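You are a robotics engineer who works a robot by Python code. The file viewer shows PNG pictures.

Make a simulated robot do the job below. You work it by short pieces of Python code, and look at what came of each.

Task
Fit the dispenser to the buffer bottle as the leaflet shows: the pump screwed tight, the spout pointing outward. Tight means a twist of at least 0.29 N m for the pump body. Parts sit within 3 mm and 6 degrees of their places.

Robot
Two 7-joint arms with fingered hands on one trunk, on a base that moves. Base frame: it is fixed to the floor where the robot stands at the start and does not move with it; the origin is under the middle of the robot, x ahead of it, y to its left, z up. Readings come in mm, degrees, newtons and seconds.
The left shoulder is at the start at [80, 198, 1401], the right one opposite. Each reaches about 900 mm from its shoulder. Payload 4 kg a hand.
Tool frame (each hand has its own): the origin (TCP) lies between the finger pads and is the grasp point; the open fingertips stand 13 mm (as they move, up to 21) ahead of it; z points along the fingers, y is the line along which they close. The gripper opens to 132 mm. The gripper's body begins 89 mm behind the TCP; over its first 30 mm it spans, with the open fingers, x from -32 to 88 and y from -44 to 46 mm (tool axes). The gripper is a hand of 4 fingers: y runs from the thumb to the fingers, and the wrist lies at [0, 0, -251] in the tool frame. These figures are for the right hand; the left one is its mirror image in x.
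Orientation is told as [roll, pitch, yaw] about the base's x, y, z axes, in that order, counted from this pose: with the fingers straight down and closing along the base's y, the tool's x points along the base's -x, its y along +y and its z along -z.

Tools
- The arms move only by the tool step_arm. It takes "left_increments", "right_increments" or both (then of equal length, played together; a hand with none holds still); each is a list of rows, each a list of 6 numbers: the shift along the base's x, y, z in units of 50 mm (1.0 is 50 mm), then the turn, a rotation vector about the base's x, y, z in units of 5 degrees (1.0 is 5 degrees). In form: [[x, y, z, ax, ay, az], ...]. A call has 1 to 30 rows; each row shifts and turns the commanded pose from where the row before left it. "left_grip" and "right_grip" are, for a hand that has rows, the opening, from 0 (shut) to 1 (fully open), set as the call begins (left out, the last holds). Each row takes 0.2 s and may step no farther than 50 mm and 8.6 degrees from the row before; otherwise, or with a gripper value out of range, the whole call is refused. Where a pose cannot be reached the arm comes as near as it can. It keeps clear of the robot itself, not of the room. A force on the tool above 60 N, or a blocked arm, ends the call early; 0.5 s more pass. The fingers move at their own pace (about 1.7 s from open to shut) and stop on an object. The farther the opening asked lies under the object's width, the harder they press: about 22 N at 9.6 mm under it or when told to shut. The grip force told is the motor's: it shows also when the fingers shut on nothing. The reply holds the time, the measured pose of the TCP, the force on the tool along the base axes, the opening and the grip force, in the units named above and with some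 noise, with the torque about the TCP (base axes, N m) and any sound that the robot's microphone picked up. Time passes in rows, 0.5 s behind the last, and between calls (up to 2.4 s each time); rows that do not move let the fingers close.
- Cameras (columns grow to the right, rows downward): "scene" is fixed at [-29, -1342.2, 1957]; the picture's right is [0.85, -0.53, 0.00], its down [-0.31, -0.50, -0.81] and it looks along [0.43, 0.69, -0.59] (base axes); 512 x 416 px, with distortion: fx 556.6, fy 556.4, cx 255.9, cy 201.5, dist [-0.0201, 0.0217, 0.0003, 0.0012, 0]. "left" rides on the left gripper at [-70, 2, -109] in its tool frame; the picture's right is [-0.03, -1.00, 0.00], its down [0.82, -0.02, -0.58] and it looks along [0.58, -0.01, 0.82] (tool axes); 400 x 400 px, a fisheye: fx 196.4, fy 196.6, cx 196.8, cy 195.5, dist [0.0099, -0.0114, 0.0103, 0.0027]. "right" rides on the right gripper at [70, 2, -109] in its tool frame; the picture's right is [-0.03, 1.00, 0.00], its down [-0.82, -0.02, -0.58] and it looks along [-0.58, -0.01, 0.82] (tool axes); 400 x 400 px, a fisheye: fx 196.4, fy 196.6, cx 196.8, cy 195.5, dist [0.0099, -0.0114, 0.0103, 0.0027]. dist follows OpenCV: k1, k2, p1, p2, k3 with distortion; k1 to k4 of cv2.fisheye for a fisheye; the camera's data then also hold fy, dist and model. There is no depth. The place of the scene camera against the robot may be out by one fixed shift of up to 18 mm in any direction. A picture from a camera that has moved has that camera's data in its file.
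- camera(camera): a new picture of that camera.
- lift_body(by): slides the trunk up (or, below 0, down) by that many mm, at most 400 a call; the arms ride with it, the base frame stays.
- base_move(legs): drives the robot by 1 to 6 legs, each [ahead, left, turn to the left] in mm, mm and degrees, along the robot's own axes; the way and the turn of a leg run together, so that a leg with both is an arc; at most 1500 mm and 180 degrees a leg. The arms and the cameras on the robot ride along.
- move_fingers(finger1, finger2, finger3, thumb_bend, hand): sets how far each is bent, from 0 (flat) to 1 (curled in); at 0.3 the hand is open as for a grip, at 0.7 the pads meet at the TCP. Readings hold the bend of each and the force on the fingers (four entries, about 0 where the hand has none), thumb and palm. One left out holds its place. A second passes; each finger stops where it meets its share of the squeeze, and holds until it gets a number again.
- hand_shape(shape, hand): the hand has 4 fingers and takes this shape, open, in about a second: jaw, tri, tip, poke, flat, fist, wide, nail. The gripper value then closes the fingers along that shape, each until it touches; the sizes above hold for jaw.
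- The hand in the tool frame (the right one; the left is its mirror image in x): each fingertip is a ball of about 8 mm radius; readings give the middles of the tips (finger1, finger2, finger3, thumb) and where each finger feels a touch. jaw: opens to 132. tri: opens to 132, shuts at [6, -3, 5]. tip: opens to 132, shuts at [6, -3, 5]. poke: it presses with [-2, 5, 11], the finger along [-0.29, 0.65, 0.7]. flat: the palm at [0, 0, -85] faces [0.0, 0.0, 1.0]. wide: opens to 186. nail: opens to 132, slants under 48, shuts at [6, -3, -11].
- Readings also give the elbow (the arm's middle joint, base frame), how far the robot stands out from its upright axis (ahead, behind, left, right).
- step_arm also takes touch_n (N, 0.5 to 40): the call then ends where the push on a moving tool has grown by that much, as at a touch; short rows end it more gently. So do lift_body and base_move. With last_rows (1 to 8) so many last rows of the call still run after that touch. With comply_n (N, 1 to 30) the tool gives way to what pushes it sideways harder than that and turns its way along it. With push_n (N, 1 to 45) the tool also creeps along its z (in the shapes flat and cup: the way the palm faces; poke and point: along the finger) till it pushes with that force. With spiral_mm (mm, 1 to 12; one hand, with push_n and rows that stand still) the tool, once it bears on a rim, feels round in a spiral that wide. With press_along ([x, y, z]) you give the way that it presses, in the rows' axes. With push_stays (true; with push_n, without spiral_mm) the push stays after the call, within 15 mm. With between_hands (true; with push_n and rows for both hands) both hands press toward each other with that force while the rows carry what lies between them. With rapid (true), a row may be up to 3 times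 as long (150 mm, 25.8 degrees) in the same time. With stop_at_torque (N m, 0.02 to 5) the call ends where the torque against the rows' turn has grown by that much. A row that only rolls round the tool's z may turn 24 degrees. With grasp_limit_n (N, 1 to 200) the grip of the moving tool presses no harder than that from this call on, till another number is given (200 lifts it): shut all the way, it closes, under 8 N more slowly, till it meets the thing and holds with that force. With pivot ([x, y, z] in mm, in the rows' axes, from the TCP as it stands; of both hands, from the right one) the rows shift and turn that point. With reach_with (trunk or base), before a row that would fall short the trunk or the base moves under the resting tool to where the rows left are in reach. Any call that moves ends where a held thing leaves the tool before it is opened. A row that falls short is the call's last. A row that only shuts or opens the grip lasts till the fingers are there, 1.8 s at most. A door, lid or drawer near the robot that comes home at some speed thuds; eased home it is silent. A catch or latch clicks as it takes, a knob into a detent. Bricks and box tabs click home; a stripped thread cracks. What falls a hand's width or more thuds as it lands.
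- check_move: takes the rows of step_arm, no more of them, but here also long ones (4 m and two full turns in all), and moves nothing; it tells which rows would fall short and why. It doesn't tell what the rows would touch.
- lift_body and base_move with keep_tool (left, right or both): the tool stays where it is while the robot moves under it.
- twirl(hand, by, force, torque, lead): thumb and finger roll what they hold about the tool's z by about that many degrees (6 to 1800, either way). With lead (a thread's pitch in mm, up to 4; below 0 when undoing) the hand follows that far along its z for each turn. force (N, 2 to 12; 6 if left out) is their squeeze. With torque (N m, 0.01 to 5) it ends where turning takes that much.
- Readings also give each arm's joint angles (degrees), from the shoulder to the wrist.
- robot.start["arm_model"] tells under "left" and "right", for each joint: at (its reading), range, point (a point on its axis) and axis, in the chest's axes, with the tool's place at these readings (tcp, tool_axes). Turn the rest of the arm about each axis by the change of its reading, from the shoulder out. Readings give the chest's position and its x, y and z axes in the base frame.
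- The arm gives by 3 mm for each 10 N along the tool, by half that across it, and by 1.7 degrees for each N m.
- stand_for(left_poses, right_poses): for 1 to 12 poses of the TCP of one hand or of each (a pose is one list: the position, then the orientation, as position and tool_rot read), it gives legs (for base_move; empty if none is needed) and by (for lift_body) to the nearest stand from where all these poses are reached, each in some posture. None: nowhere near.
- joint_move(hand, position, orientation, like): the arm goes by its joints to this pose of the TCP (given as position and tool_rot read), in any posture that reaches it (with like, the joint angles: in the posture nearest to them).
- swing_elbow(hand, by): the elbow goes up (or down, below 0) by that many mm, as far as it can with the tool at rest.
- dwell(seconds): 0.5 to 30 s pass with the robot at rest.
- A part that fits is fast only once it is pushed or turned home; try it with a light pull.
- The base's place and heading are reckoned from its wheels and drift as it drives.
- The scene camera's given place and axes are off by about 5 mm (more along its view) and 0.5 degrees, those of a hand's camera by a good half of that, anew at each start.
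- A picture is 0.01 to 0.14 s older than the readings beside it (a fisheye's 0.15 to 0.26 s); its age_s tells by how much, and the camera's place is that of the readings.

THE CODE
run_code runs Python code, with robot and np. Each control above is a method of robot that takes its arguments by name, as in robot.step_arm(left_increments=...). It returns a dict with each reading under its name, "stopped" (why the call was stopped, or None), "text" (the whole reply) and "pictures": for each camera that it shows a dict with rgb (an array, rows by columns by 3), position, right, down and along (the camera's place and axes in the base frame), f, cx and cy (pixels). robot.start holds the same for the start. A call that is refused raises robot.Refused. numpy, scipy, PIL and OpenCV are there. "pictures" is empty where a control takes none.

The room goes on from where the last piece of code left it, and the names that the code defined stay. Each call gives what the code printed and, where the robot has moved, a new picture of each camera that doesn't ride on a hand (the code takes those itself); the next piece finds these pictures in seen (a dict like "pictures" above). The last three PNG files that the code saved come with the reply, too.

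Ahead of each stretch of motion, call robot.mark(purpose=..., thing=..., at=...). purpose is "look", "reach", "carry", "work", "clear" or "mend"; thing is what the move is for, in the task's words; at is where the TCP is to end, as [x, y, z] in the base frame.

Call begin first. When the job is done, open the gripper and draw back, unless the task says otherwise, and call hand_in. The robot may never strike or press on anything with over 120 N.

Request:
begin()

```text
The code runs in /workdir/runs/start0.
clock: 0.0
left_position: [375.4, 104.6, 988.3]
left_tool_rot: [0.0, -0.1, -0.1]
left_contact_force: [0.2, -1.1, 0.3]
left_ft_torque: [0.03, 0.0, 0.0]
left_finger_gap: 132.0
left_gripper_force: 0.0
left_shape: jaw
left_bend: [0.3, 0.3, 0.3, 0.3]
left_finger forces: [0.1, 0.0, 0.1, 0.1, 0.0, 0.1]
left_fingertips: [[-17.7, 74.5, 5.0], [19.0, 74.3, 5.0], [17.8, -74.3, 5.4], [-18.1, -73.6, 5.4]]
left_joint angles: [-17.7, -37.6, 69.1, 83.4, 115.3, 153.4, -137.0]
left_elbow: [93.9, 193.8, 1143.6]
right_position: [356.9, -155.3, 1052.1]
right_tool_rot: [0.0, 0.1, 0.1]
right_contact_force: [-0.1, -0.4, -0.9]
right_ft_torque: [-0.04, -0.01, -0.02]
right_finger_gap: 132.1
right_gripper_force: 0.1
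right_shape: jaw
right_bend: [0.3, 0.3, 0.3, 0.3]
right_finger forces: [0.0, 0.0, 0.1, 0.1, 0.0, 0.1]
right_fingertips: [[18.0, 73.2, 5.0], [-17.8, 75.3, 5.1], [-18.4, -73.7, 5.3], [18.0, -74.3, 4.9]]
right_joint angles: [-8.8, -55.1, 92.2, 80.9, 105.8, 163.9, 24.6]
right_elbow: [72.9, -200.0, 1193.1]
trunk travel left (down, up): [-810.0, 30.0]
robot x, y, heading: [4.3, 1.3, 0.1]
stands out: [469.0, 275.0, 298.0, 279.0]
chest position: [1.2, -0.1, 1400.7]
chest axes: [[1.0, 0.0, -0.0009], [0.0, 1.0, 0.0001], [0.0009, -0.0001, 1.0]]
at 0 s; pictures: scene
```

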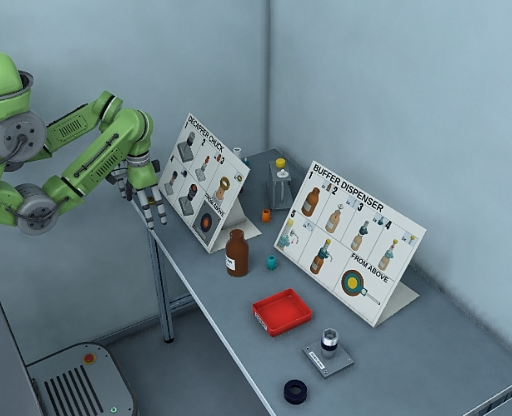

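```python
from PIL import Image
import cv2
print(robot.start.keys())
print(robot.start['arm_model'])
def save(name, p, s=2, crop=None):
    im = Image.fromarray(p['rgb'] if isinstance(p,dict) else p)
    if crop: im = im.crop(crop)
    im = im.resize((im.width*s, im.height*s), Image.LANCZOS)
    im.save(name)
P={}
for c in ['scene','left','right']:
    r = robot.camera(camera=c)
    p = r['pictures'][c]
    P[c]=p
    print(c, {k:v for k,v in p.items() if k!='rgb'})
save('s.png',P['scene'],3, (130,100,470,416))
save('l.png',P['left'],2)
save('r.png',P['right'],2)
```

```text
dict_keys(['stopped', 'text', 'clock', 'left_position', 'left_tool_rot', 'left_contact_force', 'left_ft_torque', 'left_finger_gap', 'left_gripper_force', 'left_shape', 'left_bend', 'left_finger forces', 'left_fingertips', 'left_joint angles', 'left_elbow', 'right_position', 'right_tool_rot', 'right_contact_force', 'right_ft_torque', 'right_finger_gap', 'right_gripper_force', 'right_shape', 'right_bend', 'right_finger forces', 'right_fingertips', 'right_joint angles', 'right_elbow', 'trunk travel left (down, up)', 'robot x, y, heading', 'stands out', 'chest position', 'chest axes', 'pictures', 'arm_model'])
{'left': {'at': [-17.69, -37.61, 69.09, 83.4, 115.26, 153.44, -137.05], 'range': [[-107.0, 107.0], [-66.0, 124.0], [-26.0, 95.0], [2.0, 147.0], [-164.0, 164.0], [-164.0, 164.0], [-172.0, 172.0]], 'point': [[78.6, 197.7, 100.2], [78.7, 197.7, 0.2], [-18.8, 228.8, -132.9], [94.1, 192.8, -257.2], [192.9, 161.3, -248.8], [372.2, 104.1, -161.3], [372.2, 104.1, -231.3]], 'axis': [[-0.0009, 0.0001, 1.0], [-0.3039, -0.9527, -0.0002], [-0.3039, -0.9527, -0.0002], [-0.3039, -0.9527, -0.0002], [-0.8639, 0.2757, -0.4215], [-0.6344, 0.5901, 0.4994], [-0.0011, 0.0001, 1.0]], 'slides': [False, False, False, False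, False, False, False], 'tcp': [372.4, 104.1, -412.6], 'tool_axes': [[-1.0, 0.0, -0.0011], [0.0, 1.0, -0.0001], [0.0011, -0.0001, -1.0]]}, 'right': {'at': [-8.77, -55.12, 92.24, 80.92, 105.82, 163.87, 24.59], 'range': [[-107.0, 107.0], [-66.0, 124.0], [-26.0, 95.0], [2.0, 147.0], [-164.0, 164.0], [-164.0, 164.0], [-172.0, 172.0]], 'point': [[78.6, -197.4, 100.3], [78.7, -197.4, 0.2], [-57.4, -218.4, -95.9], [71.3, -198.6, -208.0], [173.2, -182.8, -193.8], [354.1, -154.9, -96.1], [354.1, -154.9, -166.1]], 'axis': [[0.0009, -0.0001, -1.0], [0.1525, -0.9883, 0.0003], [0.1525, -0.9883, 0.0003], [0.1525, -0.9883, 0.0003], [0.8718, 0.1346, 0.4709], [0.7878, 0.3603, -0.4995], [0.0009, -0.0001, -1.0]], 'slides': [False, False, False, False, False, False, False], 'tcp': [354.3, -154.9, -347.4], 'tool_axes': [[-1.0, 0.0, -0.0009], [0.0, 1.0, -0.0001], [0.0009, -0.0001, -1.0]]}}
scene {'position': array([  -29. , -1342.2,  1957. ]), 'right': array([ 0.8486, -0.529 ,  0.    ]), 'down': array([-0.3106, -0.4983, -0.8095]), 'along': array([ 0.4282,  0.6869, -0.5872]), 'f': 556.6, 'cx': 255.9, 'cy': 201.5, 'fy': 556.4, 'dist': array([-0.0201,  0.0217,  0.0003,  0.0012,  0.    ]), 'model': 'radial', 'age_s': 0.027}
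left {'position': array([ 443.4,  107. , 1095.6]), 'right': array([ 2.440e-02, -9.997e-01, -8.000e-04]), 'down': array([-0.8157, -0.0203,  0.5781]), 'along': array([-0.578 , -0.0134, -0.816 ]), 'f': 196.4, 'cx': 196.8, 'cy': 195.5, 'fy': 196.6, 'dist': array([ 0.0099, -0.0114,  0.0103,  0.0027]), 'model': 'fisheye', 'age_s': 0.178}
right {'position': array([ 286.4, -153.3, 1160.3]), 'right': array([ 0.026 ,  0.9997, -0.0015]), 'down': array([ 0.8164, -0.0205,  0.5772]), 'along': array([ 0.5769, -0.0162, -0.8166]), 'f': 196.4, 'cx': 196.8, 'cy': 195.5, 'fy': 196.6, 'dist': array([ 0.0099, -0.0114,  0.0103,  0.0027]), 'model': 'fisheye', 'age_s': 0.181}
at 0 s; pictures: s.png, l.png, r.png
```

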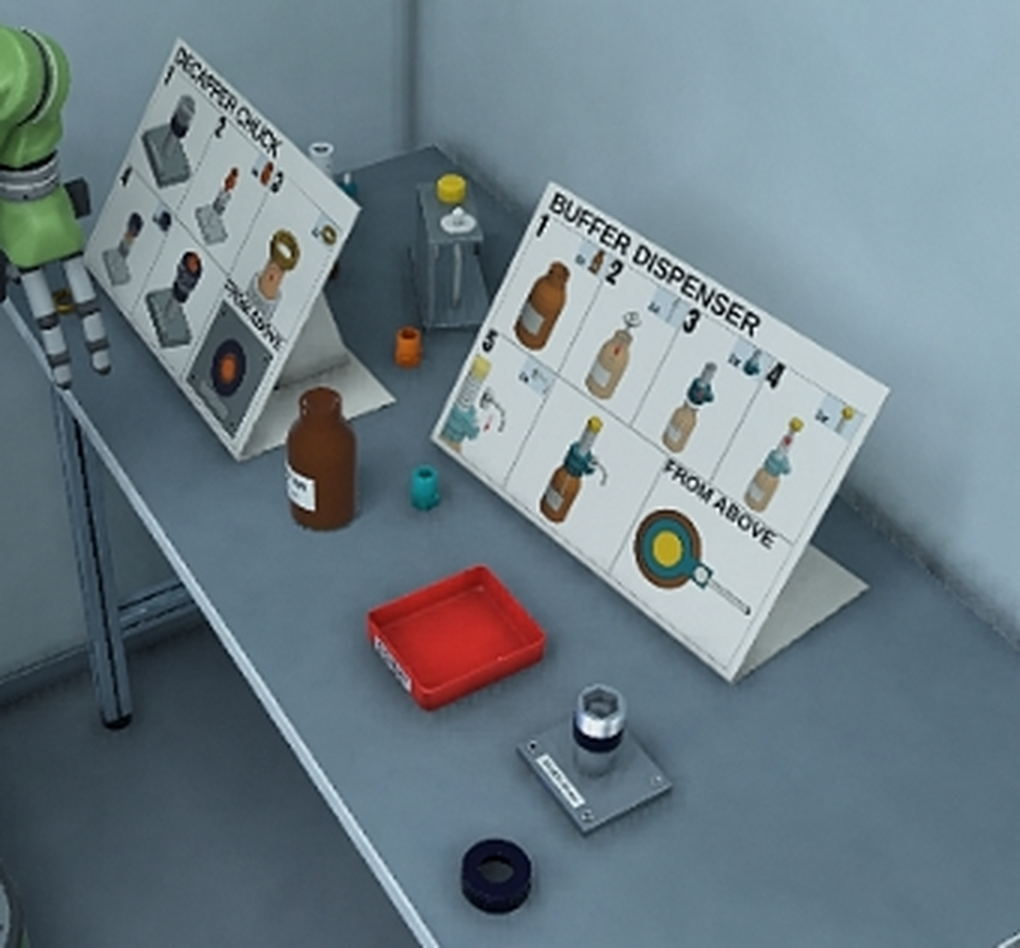

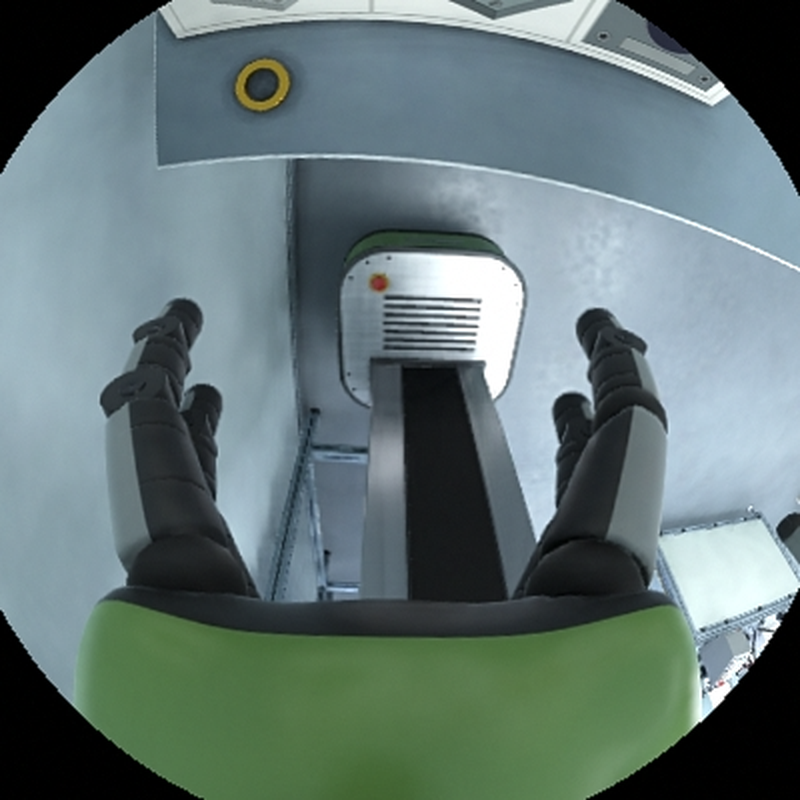

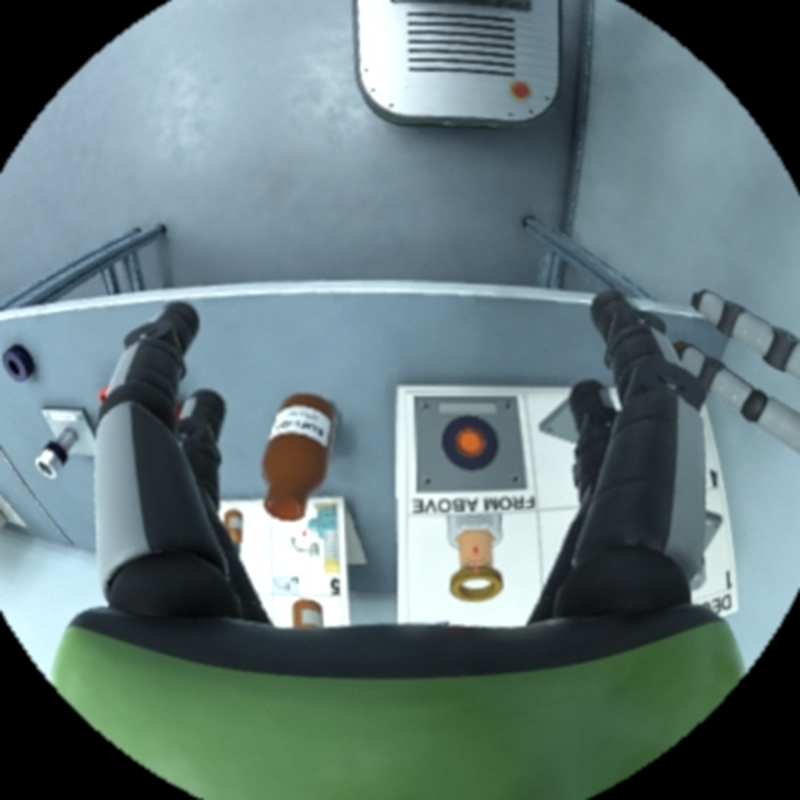

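```python
def avg(cam, n=8):
    ims=[]; p=None
    for i in range(n):
        p = robot.camera(camera=cam)['pictures'][cam]
        ims.append(p['rgb'].astype(np.float32))
    p=dict(p); p['rgb']=np.clip(np.mean(ims,0)+0.5,0,255).astype(np.uint8); return p
S0=avg('scene',12)
save('a.png',S0,7,(268,155,432,335))
save('b.png',S0,9,(215,135,315,290))
# rectify leaflet
src=np.float32([[313.5,160.5],[426.5,229.5],[374,327.5],[273.5,246]])
dst=np.float32([[0,0],[1200,0],[1200,850],[0,850]])
H=cv2.getPerspectiveTransform(src,dst)
Image.fromarray(cv2.warpPerspective(S0['rgb'],H,(1200,850),flags=cv2.INTER_CUBIC)).save('c.png')
```

```text
at 0 s; pictures: a.png, b.png, c.png
```

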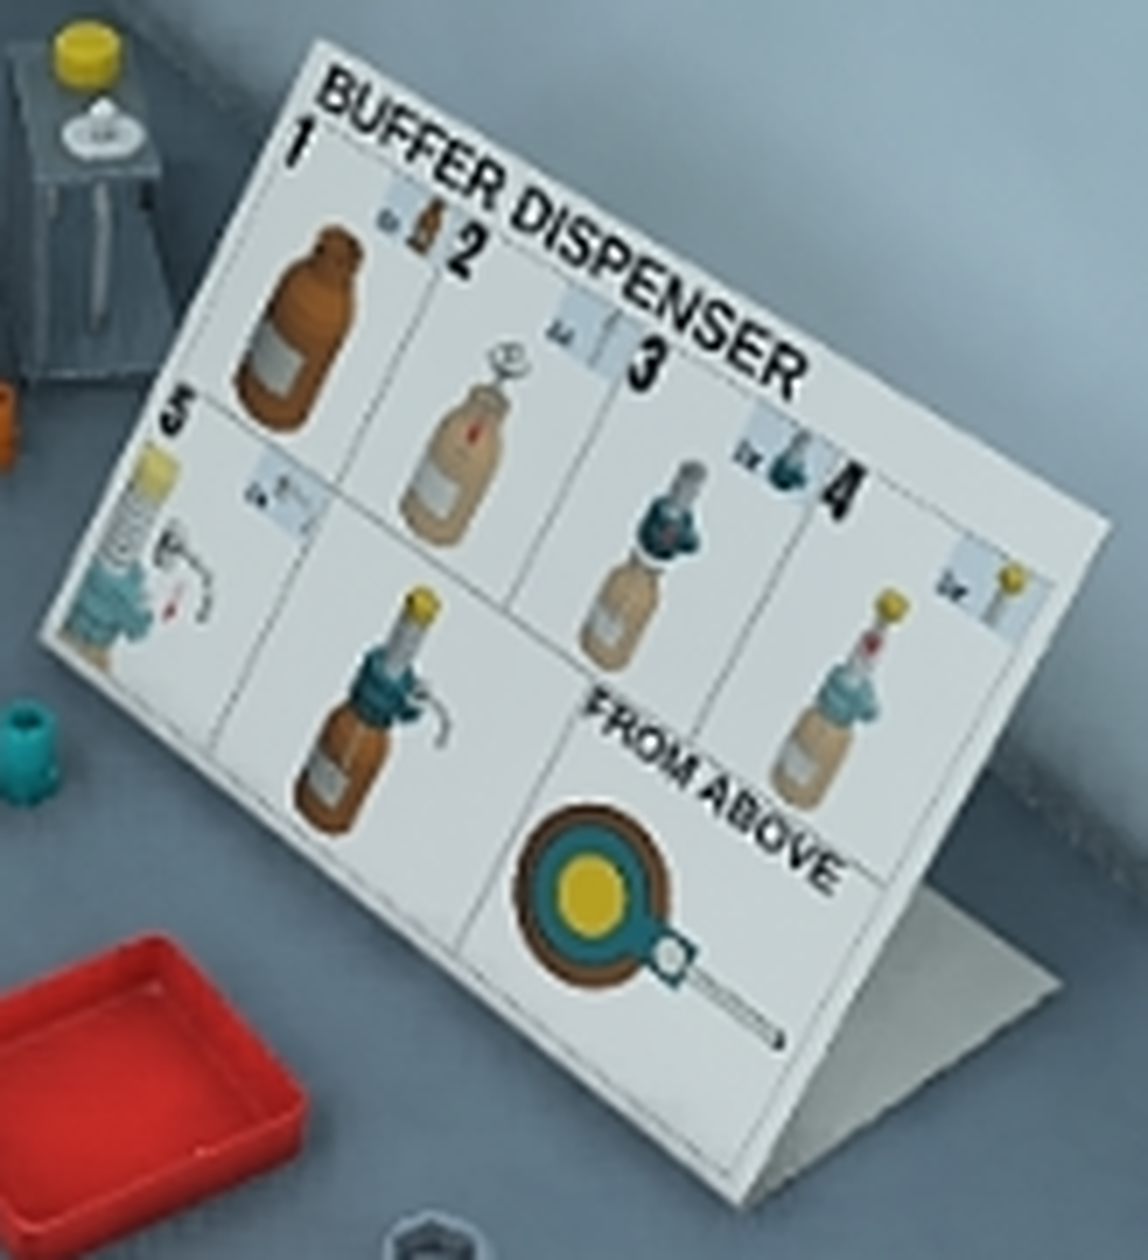

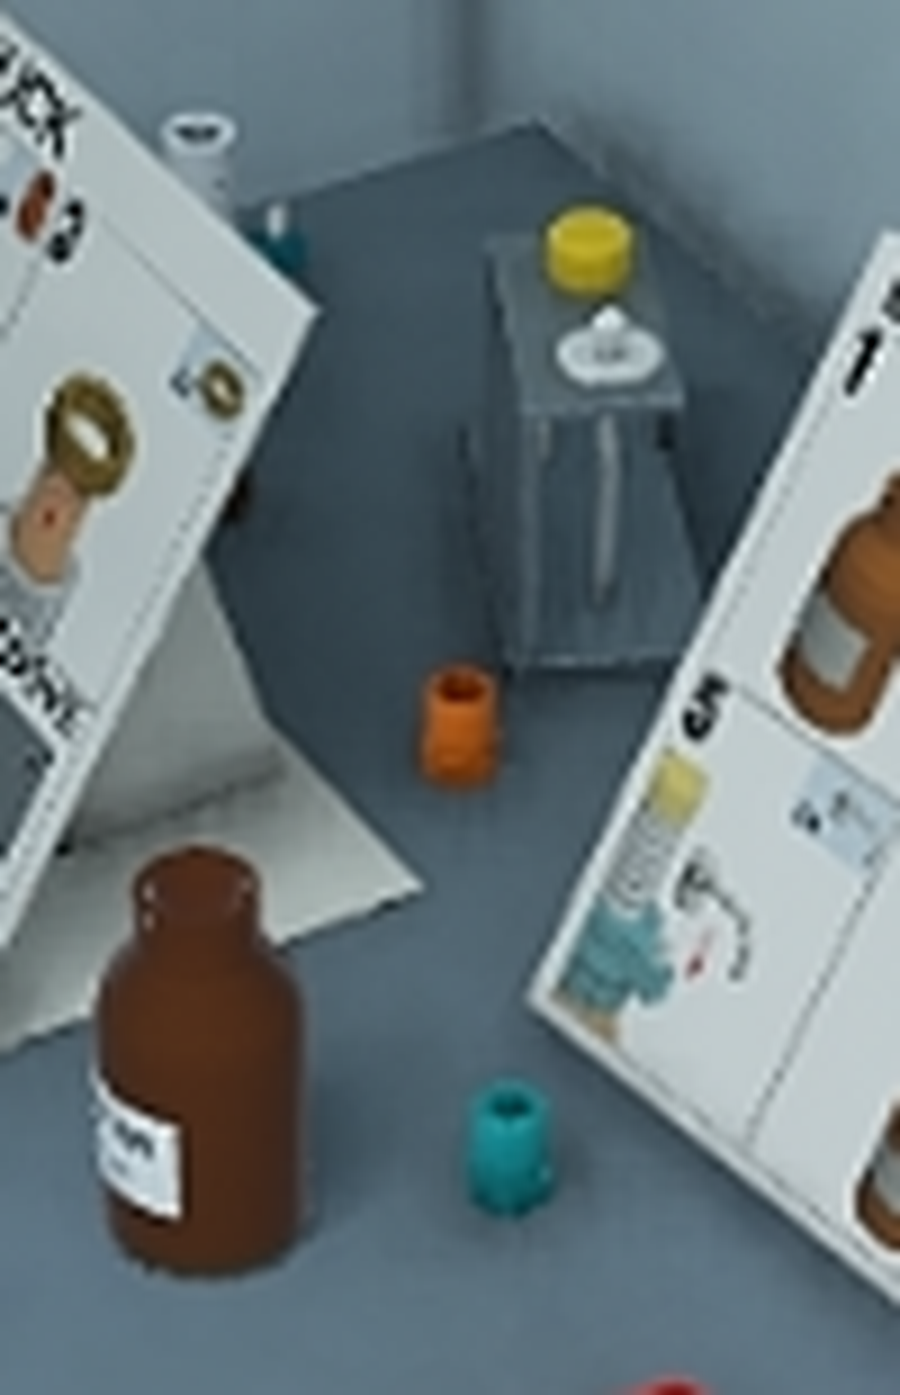

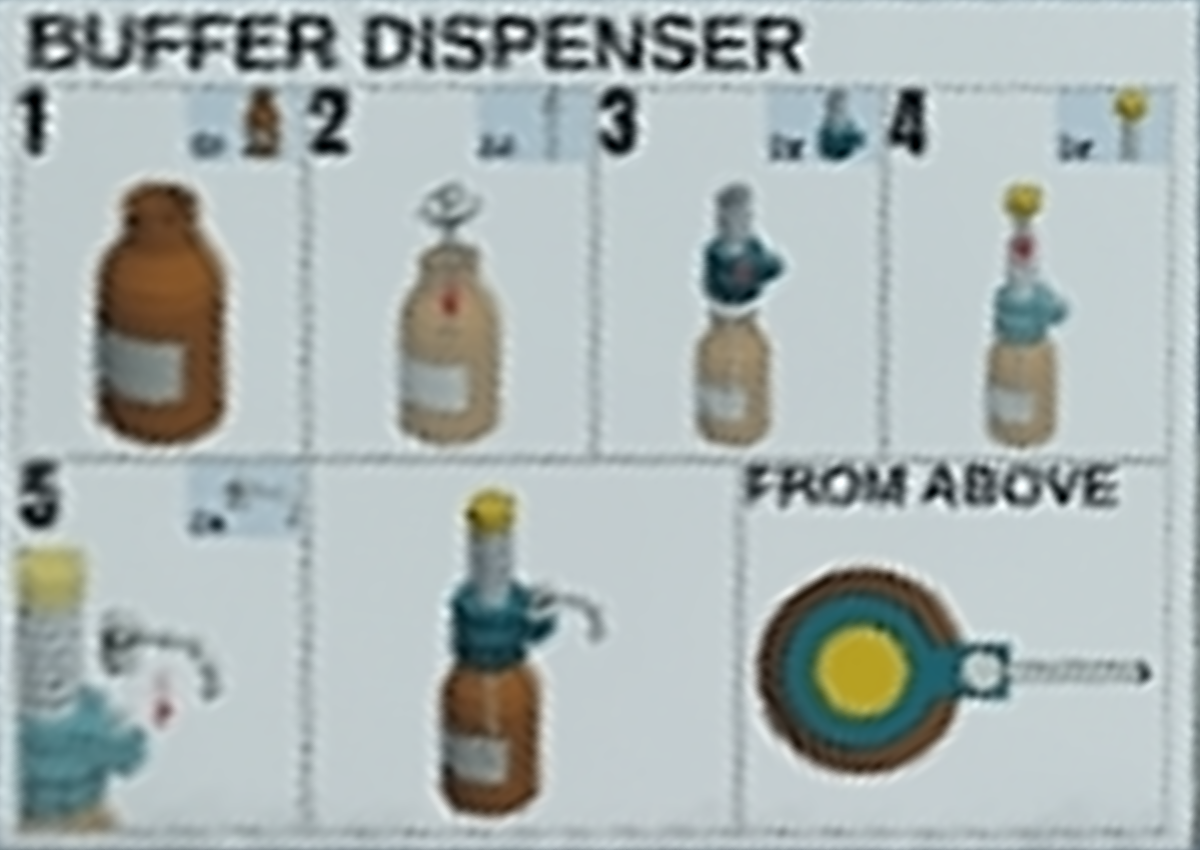

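```python
from scipy.spatial.transform import Rotation as Rot
def Kof(p): return np.array([[p['f'],0,p['cx']],[0,p['fy'],p['cy']],[0,0,1.]])
def Rof(p):
    R=np.array([p['right'],p['down'],p['along']],float)
    u,s,vt=np.linalg.svd(R); return u@vt
def ray(p,u,v):
    pt=np.array([[[u,v]]],float)
    if p['model']=='fisheye':
        x=(u-p['cx'])/p['f']; y=(v-p['cy'])/p['fy']; td=np.hypot(x,y); k=p['dist']; t=td
        for i in range(20): t=td/(1+k[0]*t**2+k[1]*t**4+k[2]*t**6+k[3]*t**8)
        d=np.array([np.sin(t)*x/max(td,1e-9),np.sin(t)*y/max(td,1e-9),np.cos(t)])
    else:
        n=cv2.undistortPoints(pt,Kof(p),np.array(p['dist']))[0,0]; d=np.array([n[0],n[1],1.])
    d=Rof(p).T@d
    return np.array(p['position'],float), d/np.linalg.norm(d)
def proj(p,X):
    X=np.atleast_2d(np.array(X,float)); c=(X-p['position'])@Rof(p).T
    if p['model']=='fisheye':
        r=np.hypot(c[:,0],c[:,1]); t=np.arctan2(r,c[:,2]); k=p['dist']
        td=t*(1+k[0]*t**2+k[1]*t**4+k[2]*t**6+k[3]*t**8)
        o=np.stack([p['cx']+p['f']*td*c[:,0]/np.maximum(r,1e-9),p['cy']+p['fy']*td*c[:,1]/np.maximum(r,1e-9)],1)
    else:
        o=cv2.projectPoints(c,np.zeros(3),np.zeros(3),Kof(p),np.array(p['dist']))[0][:,0]
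    return o if len(o)>1 else o[0]
def onz(p,u,v,z):
    o,d=ray(p,u,v); return o+d*(z-o[2])/d[2]
def tri(*obs):
    A=np.zeros((3,3)); b=np.zeros(3); rs=[]
    for p,u,v in obs:
        o,d=ray(p,u,v); M=np.eye(3)-np.outer(d,d); A+=M; b+=M@o; rs.append((o,M))
    X=np.linalg.solve(A,b)
    return X.round(1),[round(float(np.linalg.norm(M@(X-o))),1) for o,M in rs]
np.set_printoptions(suppress=True,precision=2)
R0=avg('right',6); L0=avg('left',6)
print('bottle mouth',tri((S0,215+197/9-.5,135+885/9-.5),(R0,287/2-.5,508/2-.5)))
print('decap leaflet corner',tri((S0,130+240/3-.5,100+461/3-.5),(R0,398/2-.5,386/2-.5)))
print('buffer leaflet corner',tri((S0,130+431/3-.5,100+438/3-.5),(R0,344/2-.5,497/2-.5)))
print('black ring',tri((S0,130+497/3-.5,100+868/3-.5),(R0,14/2-.5,363/2-.5)))
print('chuck top',tri((S0,130+600/3-.5,100+702/3-.5),(R0,47/2-.5,467/2-.5)))
save('a.png',R0,6,(90,170,230,330))
save('b.png',S0,4,(100,90,330,300))
```

```text
bottle mouth (array([ 576.9, -260.6,  941.9]), [4.9, 4.9])
decap leaflet corner (array([ 536.1, -155.6,  805.2]), [5.7, 5.7])
buffer leaflet corner (array([ 722.5, -235.1,  808.4]), [6.2, 6.2])
black ring (array([ 467.1, -710.5,  825.1]), [7.6, 7.6])
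chuck top (array([ 602.3, -664.1,  892.5]), [5.4, 5.4])
at 0 s; pictures: a.png, b.png
```

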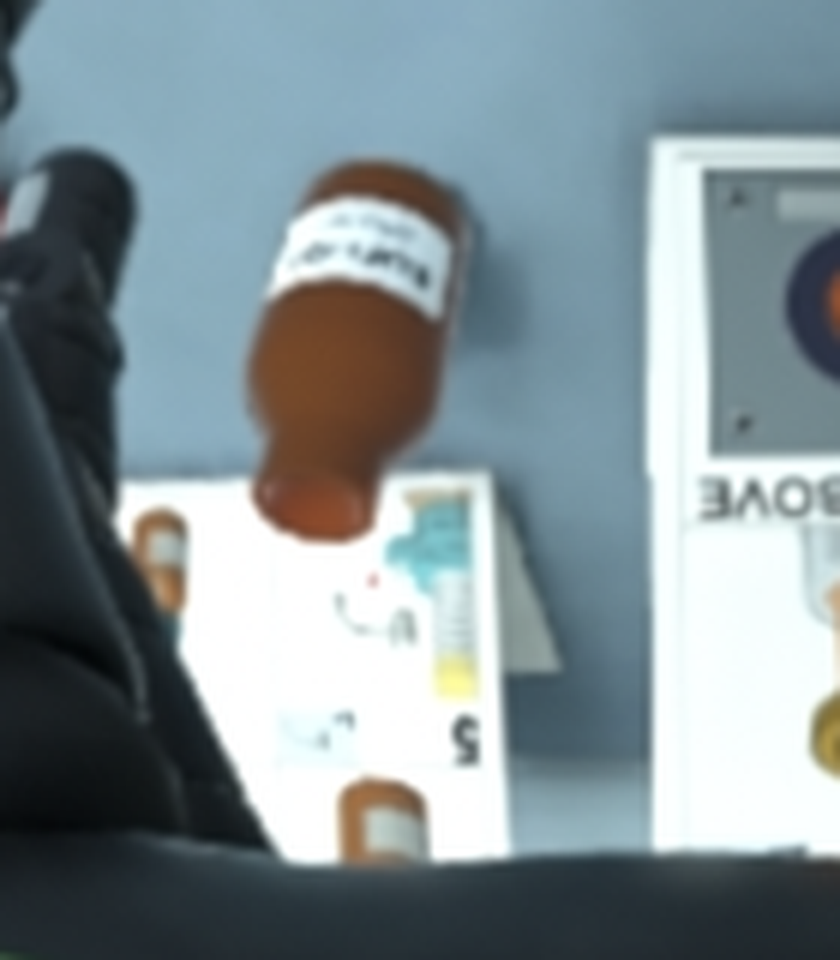

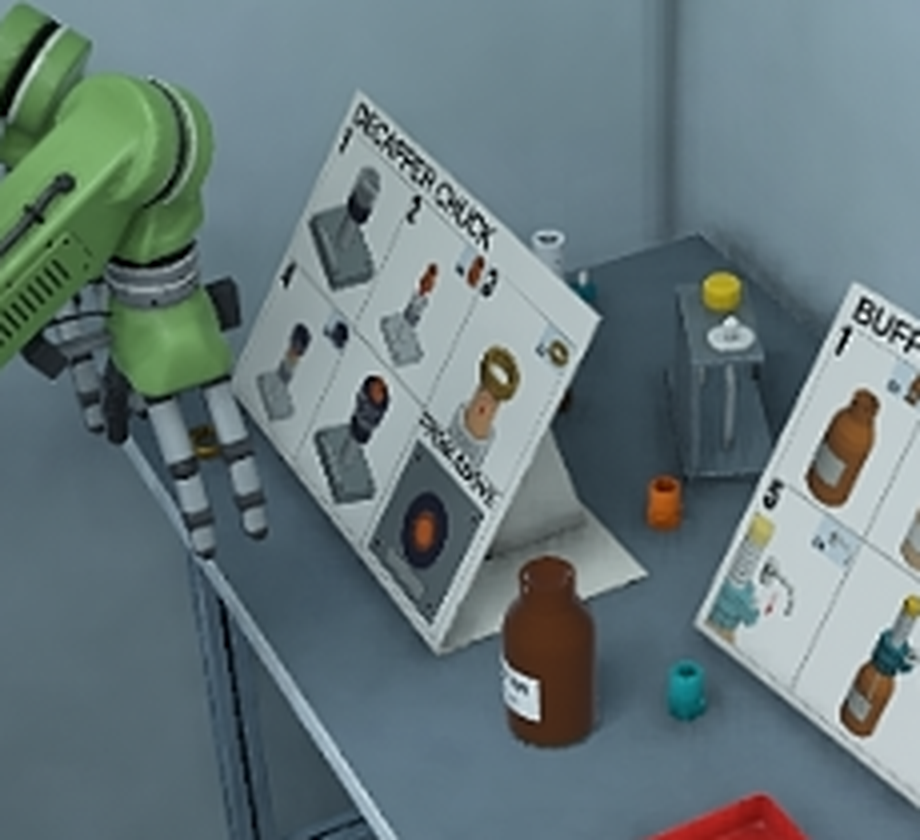

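```python
zt=803
def c4(u,v): return (100+u/4-.5,90+v/4-.5)
def c9(u,v): return (215+u/9-.5,135+v/9-.5)
def c3(u,v): return (130+u/3-.5,100+v/3-.5)
for n,uv in dict(decapFR=c4(440,655),decapFL=c4(228,385),decapBR=c4(648,574),corner=c4(698,232),bufFL=c4(695,627),bufFR=c3(732,683),bufBR=c3(868,586),orange=c4(664,518),teal=c4(686,706),rackFL=c9(505,668),rackFR=c9(680,660),rackBL=c9(462,440),dark=c9(235,515),bottle=c4(551,718),red1=c3(430,710),red2=c3(545,650),red3=c3(370,630),edge1=c4(207,562),edge2=c3(435,940)).items():
    print(n,onz(S0,*uv,zt))
for n,uv in dict(decapTR=c4(600,316),decapTL=c4(358,89),bufTL=c4(852,283),bufTR=c3(888,390),yellow=c9(590,235),flange=c9(610,355),rackTFL=c9(525,408),rackTFR=c9(682,402),rackTBL=c9(490,240),pumptop=c9(198,132),pin=c9(277,212)).items():
    print(n,[onz(S0,*uv,z) for z in (880,920,960,1000,1040)])
```

```text
decapFR [ 543.24 -149.56  803.  ]
decapFL [554.44 285.07 803.  ]
decapBR [ 735.15 -151.04  803.  ]
corner [1073.61  287.12  803.  ]
bufFL [ 731.17 -226.99  803.  ]
bufFR [ 776.2 -649.3  803. ]
bufBR [ 967.9  -626.79  803.  ]
orange [786.77 -94.99 803.  ]
teal [ 674.58 -300.41  803.  ]
rackFL [833.3  -55.39 803.  ]
rackFR [893.48 -86.81 803.  ]
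rackBL [904.08  85.2  803.  ]
dark [797.51  88.25 803.  ]
bottle [ 580.59 -257.6   803.  ]
red1 [ 529.03 -531.65  803.  ]
red2 [ 657.23 -528.62  803.  ]
red3 [ 534.01 -422.77  803.  ]
edge1 [434.5   54.63 803.  ]
edge2 [ 407.02 -723.94  803.  ]
decapTR [array([843.67, 101.15, 880.  ]), array([811.26,  47.54, 920.  ]), array([778.85,  -6.07, 960.  ]), array([ 746.44,  -59.67, 1000.  ]), array([ 714.03, -113.28, 1040.  ])]
decapTL [array([858.69, 618.74, 880.  ]), array([825.72, 545.91, 920.  ]), array([792.75, 473.08, 960.  ]), array([ 759.78,  400.25, 1000.  ]), array([ 726.81,  327.42, 1040.  ])]
bufTL [array([1069.2 ,   26.79,  880.  ]), array([1028.41,  -24.05,  920.  ]), array([987.62, -74.9 , 960.  ]), array([ 946.83, -125.74, 1000.  ]), array([ 906.05, -176.59, 1040.  ])]
bufTR [array([1122.4 , -483.68,  880.  ]), array([1079.64, -515.56,  920.  ]), array([1036.87, -547.45,  960.  ]), array([ 994.11, -579.34, 1000.  ]), array([ 951.35, -611.22, 1040.  ])]
yellow [array([966.72,  87.68, 880.  ]), array([929.74,  34.58, 920.  ]), array([892.76, -18.53, 960.  ]), array([ 855.78,  -71.63, 1000.  ]), array([ 818.8 , -124.74, 1040.  ])]
flange [array([923.42,   9.3 , 880.  ]), array([888.05, -40.89, 920.  ]), array([852.68, -91.09, 960.  ]), array([ 817.3 , -141.28, 1000.  ]), array([ 781.93, -191.48, 1040.  ])]
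rackTFL [array([874.46,  -4.37, 880.  ]), array([840.9 , -54.05, 920.  ]), array([ 807.35, -103.74,  960.  ]), array([ 773.79, -153.43, 1000.  ]), array([ 740.24, -203.12, 1040.  ])]
rackTFR [array([928.39, -33.05, 880.  ]), array([892.84, -81.68, 920.  ]), array([ 857.28, -130.3 ,  960.  ]), array([ 821.72, -178.92, 1000.  ]), array([ 786.16, -227.54, 1040.  ])]
rackTBL [array([930.05, 106.  , 880.  ]), array([894.43,  52.22, 920.  ]), array([858.81,  -1.57, 960.  ]), array([ 823.19,  -55.36, 1000.  ]), array([ 787.57, -109.14, 1040.  ])]
pumptop [array([872.7 , 243.22, 880.  ]), array([839.21, 184.34, 920.  ]), array([805.72, 125.46, 960.  ]), array([ 772.23,   66.57, 1000.  ]), array([ 738.74,    7.69, 1040.  ])]
pin [array([867.74, 170.52, 880.  ]), array([834.44, 114.33, 920.  ]), array([801.13,  58.15, 960.  ]), array([ 767.83,    1.97, 1000.  ]), array([ 734.52,  -54.21, 1040.  ])]
at 0 s; pictures: none, as the robot has not moved
```

```python
print('leg foot',onz(S0,168.5,341,0), tri((S0,168.5,341),(R0,529/2,221/2)))
print('right leg foot',onz(R0,162/2,230/2,0), onz(R0,138/2,233/2,0))
for uv in [(385,124),(460,128),(530,120),(560,90),(358,70)]:
    print('base',[onz(R0,uv[0]/2,uv[1]/2,z) for z in (200,300)])
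print('estop',tri((S0,89,358),(R0,520/2,90/2),(L0,379/2,283/2)))
for uv in [(158,166),(300,156),(500,174),(790,266),(156,40)]:
    print('edge L',onz(L0,uv[0]/2,uv[1]/2,803))
for uv in [(10,314),(200,288),(400,282),(600,294),(730,345)]:
    print('edge R',onz(R0,uv[0]/2,uv[1]/2,803))
print('wall', onz(L0,290/2,200/2,0), onz(L0,295/2,350/2,0), onz(R0,585/2,100/2,0))
print('column', onz(L0,372/2,362/2,300), onz(L0,484/2,362/2,300))
AM=robot.start['arm_model']
def fk(hand,q):
    m=AM[hand]; R=np.eye(3); t=np.zeros(3); pts=[]
    for i in range(7):
        a=np.array(m['axis'][i]); a/=np.linalg.norm(a); p=np.array(m['point'][i])
        pts.append(R@p+t)
        Ri=Rot.from_rotvec(a*np.radians(q[i]-m['at'][i])).as_matrix()
        t=t+R@(p-Ri@p); R=R@Ri
    return R@np.array(m['tcp'])+t, R@np.array(m['tool_axes']).T, np.array(pts)
R_0=np.diag([-1.,1,-1])
def rpy2R(r): return Rot.from_euler('xyz',r,degrees=True).as_matrix()@R_0
def R2rpy(R): return Rot.from_matrix(R@R_0.T).as_euler('xyz',degrees=True)
from scipy.optimize import least_squares
def ik(hand,pos,R,chest,q0=None,n=6):
    m=AM[hand]; lo,hi=np.array(m['range']).T; out=[]
    rng=np.random.default_rng(0)
    for k in range(n):
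        qs=np.clip(q0 if (q0 is not None and k==0) else (m['at'] if k==0 else rng.uniform(lo,hi)),lo+.1,hi-.1)
        def f(q):
            p,Rq,_=fk(hand,q)
            return np.r_[p+chest-pos, 200*Rot.from_matrix(Rq@R.T).as_rotvec(),0.002*(q-qs)]
        s=least_squares(f,qs,bounds=(lo,hi),max_nfev=60)
        out.append((round(float(np.linalg.norm(s.fun[:6])),1),s.x.round(0)))
    out.sort(key=lambda a:a[0]); return out
for x in (350,420,500,580,650):
    print(x,[ik('right',np.array([x,-150,z]),rpy2R([0,0,0]),np.array([0,0,1401.]),n=2)[0][0] for z in (930,1000,1100,1150,1200,1250)])
```

```text
leg foot [507.27 254.75  -0.  ] (array([494.7, 237.8,  21.7]), [6.6, 6.6])
right leg foot [ 448.44 -911.      0.  ] [  440.65 -1011.44     0.  ]
base [array([ 226.56, -172.57,  200.  ]), array([ 232.79, -170.57,  300.  ])]
base [array([235.34,  -1.92, 200.  ]), array([240.66, -17.68, 300.  ])]
base [array([201.37, 165.13, 200.  ]), array([210.23, 131.97, 300.  ])]
base [array([114.18, 238.88, 200.  ]), array([132.11, 198.04, 300.  ])]
base [array([  90.79, -228.71,  200.  ]), array([ 111.16, -220.86,  300.  ])]
estop (array([143.5, 127.8, 256.4]), [4.9, 7.9, 5.3])
edge L [446.23 291.   803.  ]
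edge L [438.89 173.66 803.  ]
edge L [429.72  30.1  803.  ]
edge L [ 412.55 -322.99  803.  ]
edge L [549.6  285.66 803.  ]
edge R [ 393.78 -693.03  803.  ]
edge R [ 404.02 -356.48  803.  ]
edge R [ 412.17 -151.    803.  ]
edge R [419.95  59.03 803.  ]
edge R [474.6  293.11 803.  ]
wall [303.44 389.59   0.  ] [-177.2   413.98    0.  ] [ 95.08 401.41   0.  ]
column [-37.46 147.03 300.  ] [ -29.47 -121.08  300.  ]
350 [0.0, 0.0, 21.9, 48.4, 74.9, 101.6]
420 [0.0, 0.0, 19.2, 48.1, 75.7, 102.5]
500 [0.0, 0.0, 0.0, 22.2, 50.0, 67.9]
580 [0.0, 0.0, 0.0, 0.0, 0.0, 12.1]
650 [0.0, 0.0, 0.0, 0.0, 0.0, 0.0]
at 0 s; pictures: none, as the robot has not moved
```

```python
def Rside(hand,az,tilt=0):
    # fingers point along azimuth az, tilted down by tilt, camera on top
    a=np.radians(az); t=np.radians(tilt)
    z=np.array([np.cos(a)*np.cos(t),np.sin(a)*np.cos(t),-np.sin(t)])
    up=np.array([np.cos(a)*np.sin(t),np.sin(a)*np.sin(t),np.cos(t)])
    x=up if hand=='right' else -up
    return np.stack([x,np.cross(z,x),z],1)
for ch in ([200,-80,1401.],[200,-80,1350.]):
  ch=np.array(ch)
  for az in (0,30,45,60):
    for tilt in (0,15):
        s=ik('right',np.array([578,-259,875]),Rside('right',az,tilt),ch,n=4)
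        print(ch[2],az,tilt,[(e,q.tolist(),(fk('right',q)[2][3]+ch).round().tolist()) for e,q in s[:2]])
ch=np.array([200,-80,1401.])
for pos in ([760,30,1170],[875,-60,935],[830,170,850],[578,-259,1080],[578,-259,1150],[578,-259,970]):
    print(pos,ik('left',np.array(pos),rpy2R([0,0,180]),ch,n=2)[0])
```

```text
1401.0 0 0 [(0.0, [-21.0, -56.0, 56.0, 38.0, 8.0, 65.0, 57.0], [183.0, -314.0, 1139.0]), (0.0, [-21.0, -46.0, 27.0, 65.0, -136.0, -56.0, -95.0], [147.0, -328.0, 1114.0])]
1401.0 0 15 [(0.0, [-18.0, -66.0, 54.0, 63.0, 30.0, 34.0, 52.0], [133.0, -325.0, 1161.0]), (0.0, [-18.0, -54.0, 28.0, 83.0, -126.0, -28.0, -122.0], [110.0, -332.0, 1136.0])]
1401.0 30 0 [(93.8, [107.0, -47.0, 32.0, 61.0, 164.0, 164.0, 53.0], [317.0, -152.0, 1115.0]), (93.8, [107.0, -47.0, 32.0, 61.0, 164.0, 164.0, 53.0], [317.0, -152.0, 1115.0])]
1401.0 30 15 [(68.4, [13.0, -32.0, -12.0, 120.0, -129.0, 37.0, -172.0], [104.0, -237.0, 1113.0]), (97.6, [107.0, -32.0, -12.0, 103.0, 164.0, 164.0, 62.0], [332.0, -105.0, 1113.0])]
1401.0 45 0 [(110.7, [86.0, -37.0, 52.0, 30.0, 164.0, 164.0, 53.0], [277.0, -255.0, 1114.0]), (110.7, [86.0, -37.0, 52.0, 30.0, 164.0, 164.0, 53.0], [277.0, -255.0, 1114.0])]
1401.0 45 15 [(99.8, [16.0, -28.0, -12.0, 122.0, -143.0, 56.0, -172.0], [126.0, -234.0, 1101.0]), (107.2, [65.0, -8.0, -12.0, 99.0, 164.0, 164.0, 84.0], [259.0, -235.0, 1065.0])]
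1401.0 60 0 [(87.6, [56.0, 0.0, 34.0, 11.0, 164.0, 164.0, 53.0], [348.0, -380.0, 1114.0]), (87.6, [56.0, 0.0, 34.0, 11.0, 164.0, 164.0, 53.0], [348.0, -380.0, 1114.0])]
1401.0 60 15 [(78.0, [51.0, 3.0, -12.0, 89.0, 164.0, 164.0, 85.0], [290.0, -291.0, 1062.0]), (78.0, [51.0, 3.0, -12.0, 89.0, 164.0, 164.0, 85.0], [290.0, -291.0, 1062.0])]
1350.0 0 0 [(0.0, [-21.0, -66.0, 56.0, 57.0, 15.0, 55.0, 54.0], [142.0, -330.0, 1110.0]), (0.0, [-21.0, -53.0, 27.0, 81.0, -134.0, -47.0, -104.0], [115.0, -340.0, 1082.0])]
1350.0 0 15 [(0.0, [-18.0, -66.0, 40.0, 88.0, 50.0, 25.0, 34.0], [94.0, -338.0, 1115.0]), (0.0, [-18.0, -40.0, -10.0, 118.0, 68.0, 21.0, 17.0], [76.0, -343.0, 1086.0])]
1350.0 30 0 [(93.9, [107.0, -66.0, 61.0, 50.0, 164.0, 164.0, 53.0], [318.0, -151.0, 1111.0]), (94.1, [8.0, -36.0, -12.0, 126.0, -116.0, 27.0, -172.0], [81.0, -250.0, 1075.0])]
1350.0 30 15 [(60.4, [18.0, -34.0, -12.0, 129.0, -133.0, 47.0, -172.0], [98.0, -219.0, 1068.0]), (95.4, [107.0, -49.0, 7.0, 108.0, 164.0, 164.0, 67.0], [341.0, -74.0, 1091.0])]
1350.0 45 0 [(110.7, [86.0, -52.0, 80.0, 18.0, 164.0, 164.0, 53.0], [277.0, -256.0, 1115.0]), (122.7, [18.0, -31.0, -12.0, 128.0, -131.0, 54.0, -172.0], [113.0, -223.0, 1059.0])]
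1350.0 45 15 [(92.4, [20.0, -29.0, -12.0, 131.0, -145.0, 66.0, -172.0], [124.0, -221.0, 1053.0]), (105.9, [57.0, -8.0, -12.0, 115.0, 164.0, 164.0, 101.0], [253.0, -238.0, 1014.0])]
1350.0 60 0 [(88.4, [56.0, -18.0, 67.0, 2.0, 164.0, 164.0, 58.0], [334.0, -359.0, 1108.0]), (95.4, [52.0, 49.0, -26.0, 5.0, 164.0, 164.0, 38.0], [418.0, -455.0, 1100.0])]
1350.0 60 15 [(77.7, [50.0, -25.0, 41.0, 68.0, 164.0, 164.0, 89.0], [285.0, -285.0, 1046.0]), (77.7, [50.0, -25.0, 41.0, 68.0, 164.0, 164.0, 89.0], [285.0, -285.0, 1046.0])]
[760, 30, 1170] (0.0, array([-10.,  16.,  86.,  16., 106., 164.,  26.]))
[875, -60, 935] (7.4, array([-17.,  71., -12.,  19., 153.,  90.,  80.]))
[830, 170, 850] (0.0, array([  5.,  42.,  24.,   2.,  23., -82., -72.]))
[578, -259, 1080] (0.0, array([-52.,   8.,  65.,  45., 106., 164.,  67.]))
[578, -259, 1150] (0.0, array([-52.,  11.,  85.,  22., 106., 164.,  67.]))
[578, -259, 970] (0.0, array([-52.,  19.,  19.,  75., 118., 150.,  80.]))
at 0 s; pictures: none, as the robot has not moved
```

```python
ch=np.array([200,-80,1401.])
for az,tilt in ((0,0),(15,0),(15,10),(30,0),(30,15),(45,10)):
    s=ik('right',np.array([578,-259,875]),Rside('right',az,tilt),ch,n=16)
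    print(az,tilt,[(e,q.tolist(),(fk('right',q)[2][3]+ch).round().tolist()) for e,q in s[:16] if e<1][:4])
    r=robot.stand_for(right_poses=[[578-200+4,-259+80,875]+R2rpy(Rside('right',az,tilt)).round(1).tolist()])
    print(r['text'])
```

```text
0 0 [(0.0, [-21.0, -56.0, 56.0, 38.0, 8.0, 65.0, 57.0], [183.0, -314.0, 1139.0]), (0.0, [-21.0, -46.0, 27.0, 65.0, -136.0, -56.0, -95.0], [147.0, -328.0, 1114.0]), (0.0, [-21.0, -31.0, -6.0, 86.0, -135.0, -52.0, -99.0], [131.0, -334.0, 1101.0]), (0.0, [-21.0, -25.0, -17.0, 92.0, -135.0, -52.0, -99.0], [133.0, -334.0, 1100.0])]
solution.py:74: UserWarning: Gimbal lock detected. Setting third angle to zero since it is not possible to uniquely determine all angles.
legs: []
by: -100.0
15 0 [(0.0, [40.0, -52.0, 50.0, 43.0, 141.0, -80.0, -32.0], [201.0, -212.0, 1129.0]), (0.0, [40.0, -26.0, -11.0, 88.0, -87.0, 74.0, 115.0], [167.0, -184.0, 1094.0]), (0.0, [40.0, -35.0, 8.0, 77.0, 135.0, -75.0, -24.0], [171.0, -187.0, 1098.0]), (0.0, [40.0, -29.0, -4.0, 84.0, 135.0, -74.0, -24.0], [170.0, -186.0, 1094.0])]
legs: [[0.0, -75.0, 0.0]]
by: -100.0
15 10 [(0.0, [37.0, -64.0, 63.0, 46.0, 129.0, -66.0, -29.0], [185.0, -207.0, 1159.0]), (0.0, [37.0, -41.0, 10.0, 89.0, 119.0, -62.0, -16.0], [146.0, -178.0, 1112.0]), (0.0, [37.0, -37.0, 3.0, 93.0, 119.0, -62.0, -15.0], [147.0, -178.0, 1108.0])]
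legs: [[0.0, -75.0, 0.0]]
by: 0.0
30 0 [(0.0, [53.0, -44.0, 70.0, 10.0, 128.0, -104.0, -22.0], [273.0, -269.0, 1145.0]), (0.0, [53.0, -26.0, 6.0, 75.0, 125.0, -101.0, -4.0], [220.0, -200.0, 1080.0]), (0.0, [53.0, -22.0, -2.0, 79.0, 125.0, -101.0, -3.0], [220.0, -199.0, 1077.0])]
legs: [[-75.0, 0.0, 0.0]]
by: -100.0
30 15 [(0.0, [49.0, -60.0, 72.0, 39.0, 110.0, -86.0, -12.0], [230.0, -221.0, 1160.0]), (0.0, [49.0, -31.0, 3.0, 95.0, 106.0, -89.0, 6.0], [191.0, -177.0, 1092.0]), (0.0, [49.0, -37.0, 17.0, 86.0, 106.0, -88.0, 5.0], [197.0, -183.0, 1097.0])]
legs: [[75.0, 0.0, 0.0]]
by: 0.0
45 10 [(0.0, [52.0, -43.0, 71.0, 21.0, 112.0, -107.0, -8.0], [277.0, -274.0, 1147.0]), (0.0, [52.0, -23.0, 10.0, 78.0, 115.0, -112.0, 12.0], [237.0, -224.0, 1075.0]), (0.0, [52.0, -37.0, 44.0, 52.0, -138.0, 110.0, 113.0], [251.0, -242.0, 1105.0])]
legs: []
by: 0.0
at 0 s; pictures: scene
```

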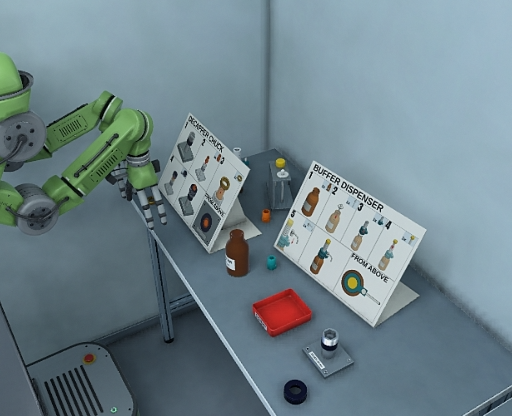

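```python
import warnings; warnings.filterwarnings('ignore')
robot.mark(purpose='reach',thing='intake tube in the rack',at=[575,25,988])
r=robot.base_move(legs=[[196,-81,0]])
print(r['text'])
last=r
R1=avg('right',6); L1=avg('left',4)
save('r.png',R1,3); save('l.png',L1,2)
```

```text
clock: 2.4
left_position: [574.4, 28.4, 986.3]
left_tool_rot: [0.1, 0.3, 0.4]
left_contact_force: [-1.0, -0.7, -0.1]
left_ft_torque: [-0.01, 0.0, -0.02]
left_finger_gap: 132.0
left_gripper_force: 0.1
left_shape: jaw
left_bend: [0.3, 0.3, 0.3, 0.3]
left_finger forces: [0.0, 0.1, 0.0, 0.0, 0.0, 0.0]
left_fingertips: [[-17.7, 74.5, 5.0], [19.0, 74.3, 5.0], [17.8, -74.3, 5.4], [-18.1, -73.6, 5.4]]
left_joint angles: [-17.7, -37.6, 69.3, 83.2, 115.1, 153.6, -137.1]
left_elbow: [295.1, 113.0, 1142.0]
right_position: [558.3, -232.2, 1051.2]
right_tool_rot: [-0.1, 0.3, 0.4]
right_contact_force: [-0.6, 0.1, 0.2]
right_ft_torque: [0.0, -0.05, 0.01]
right_finger_gap: 132.1
right_gripper_force: 0.0
right_shape: jaw
right_bend: [0.3, 0.3, 0.3, 0.3]
right_finger forces: [0.0, 0.1, 0.0, 0.1, 0.1, 0.0]
right_fingertips: [[18.0, 73.2, 5.0], [-17.8, 75.3, 5.1], [-18.4, -73.7, 5.3], [18.0, -74.3, 4.9]]
right_joint angles: [-8.7, -55.2, 92.3, 80.9, 105.8, 163.9, 24.6]
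right_elbow: [273.0, -277.5, 1189.0]
trunk travel left (down, up): [-810.0, 30.0]
robot x, y, heading: [200.7, -75.5, 0.5]
stands out: [471.0, 275.0, 297.0, 279.0]
chest position: [203.2, -80.3, 1400.4]
chest axes: [[1.0, 0.0073, -0.0022], [-0.0073, 1.0, 0.0007], [0.0022, -0.0007, 1.0]]
at 2 s; pictures: scene, r.png, l.png
```

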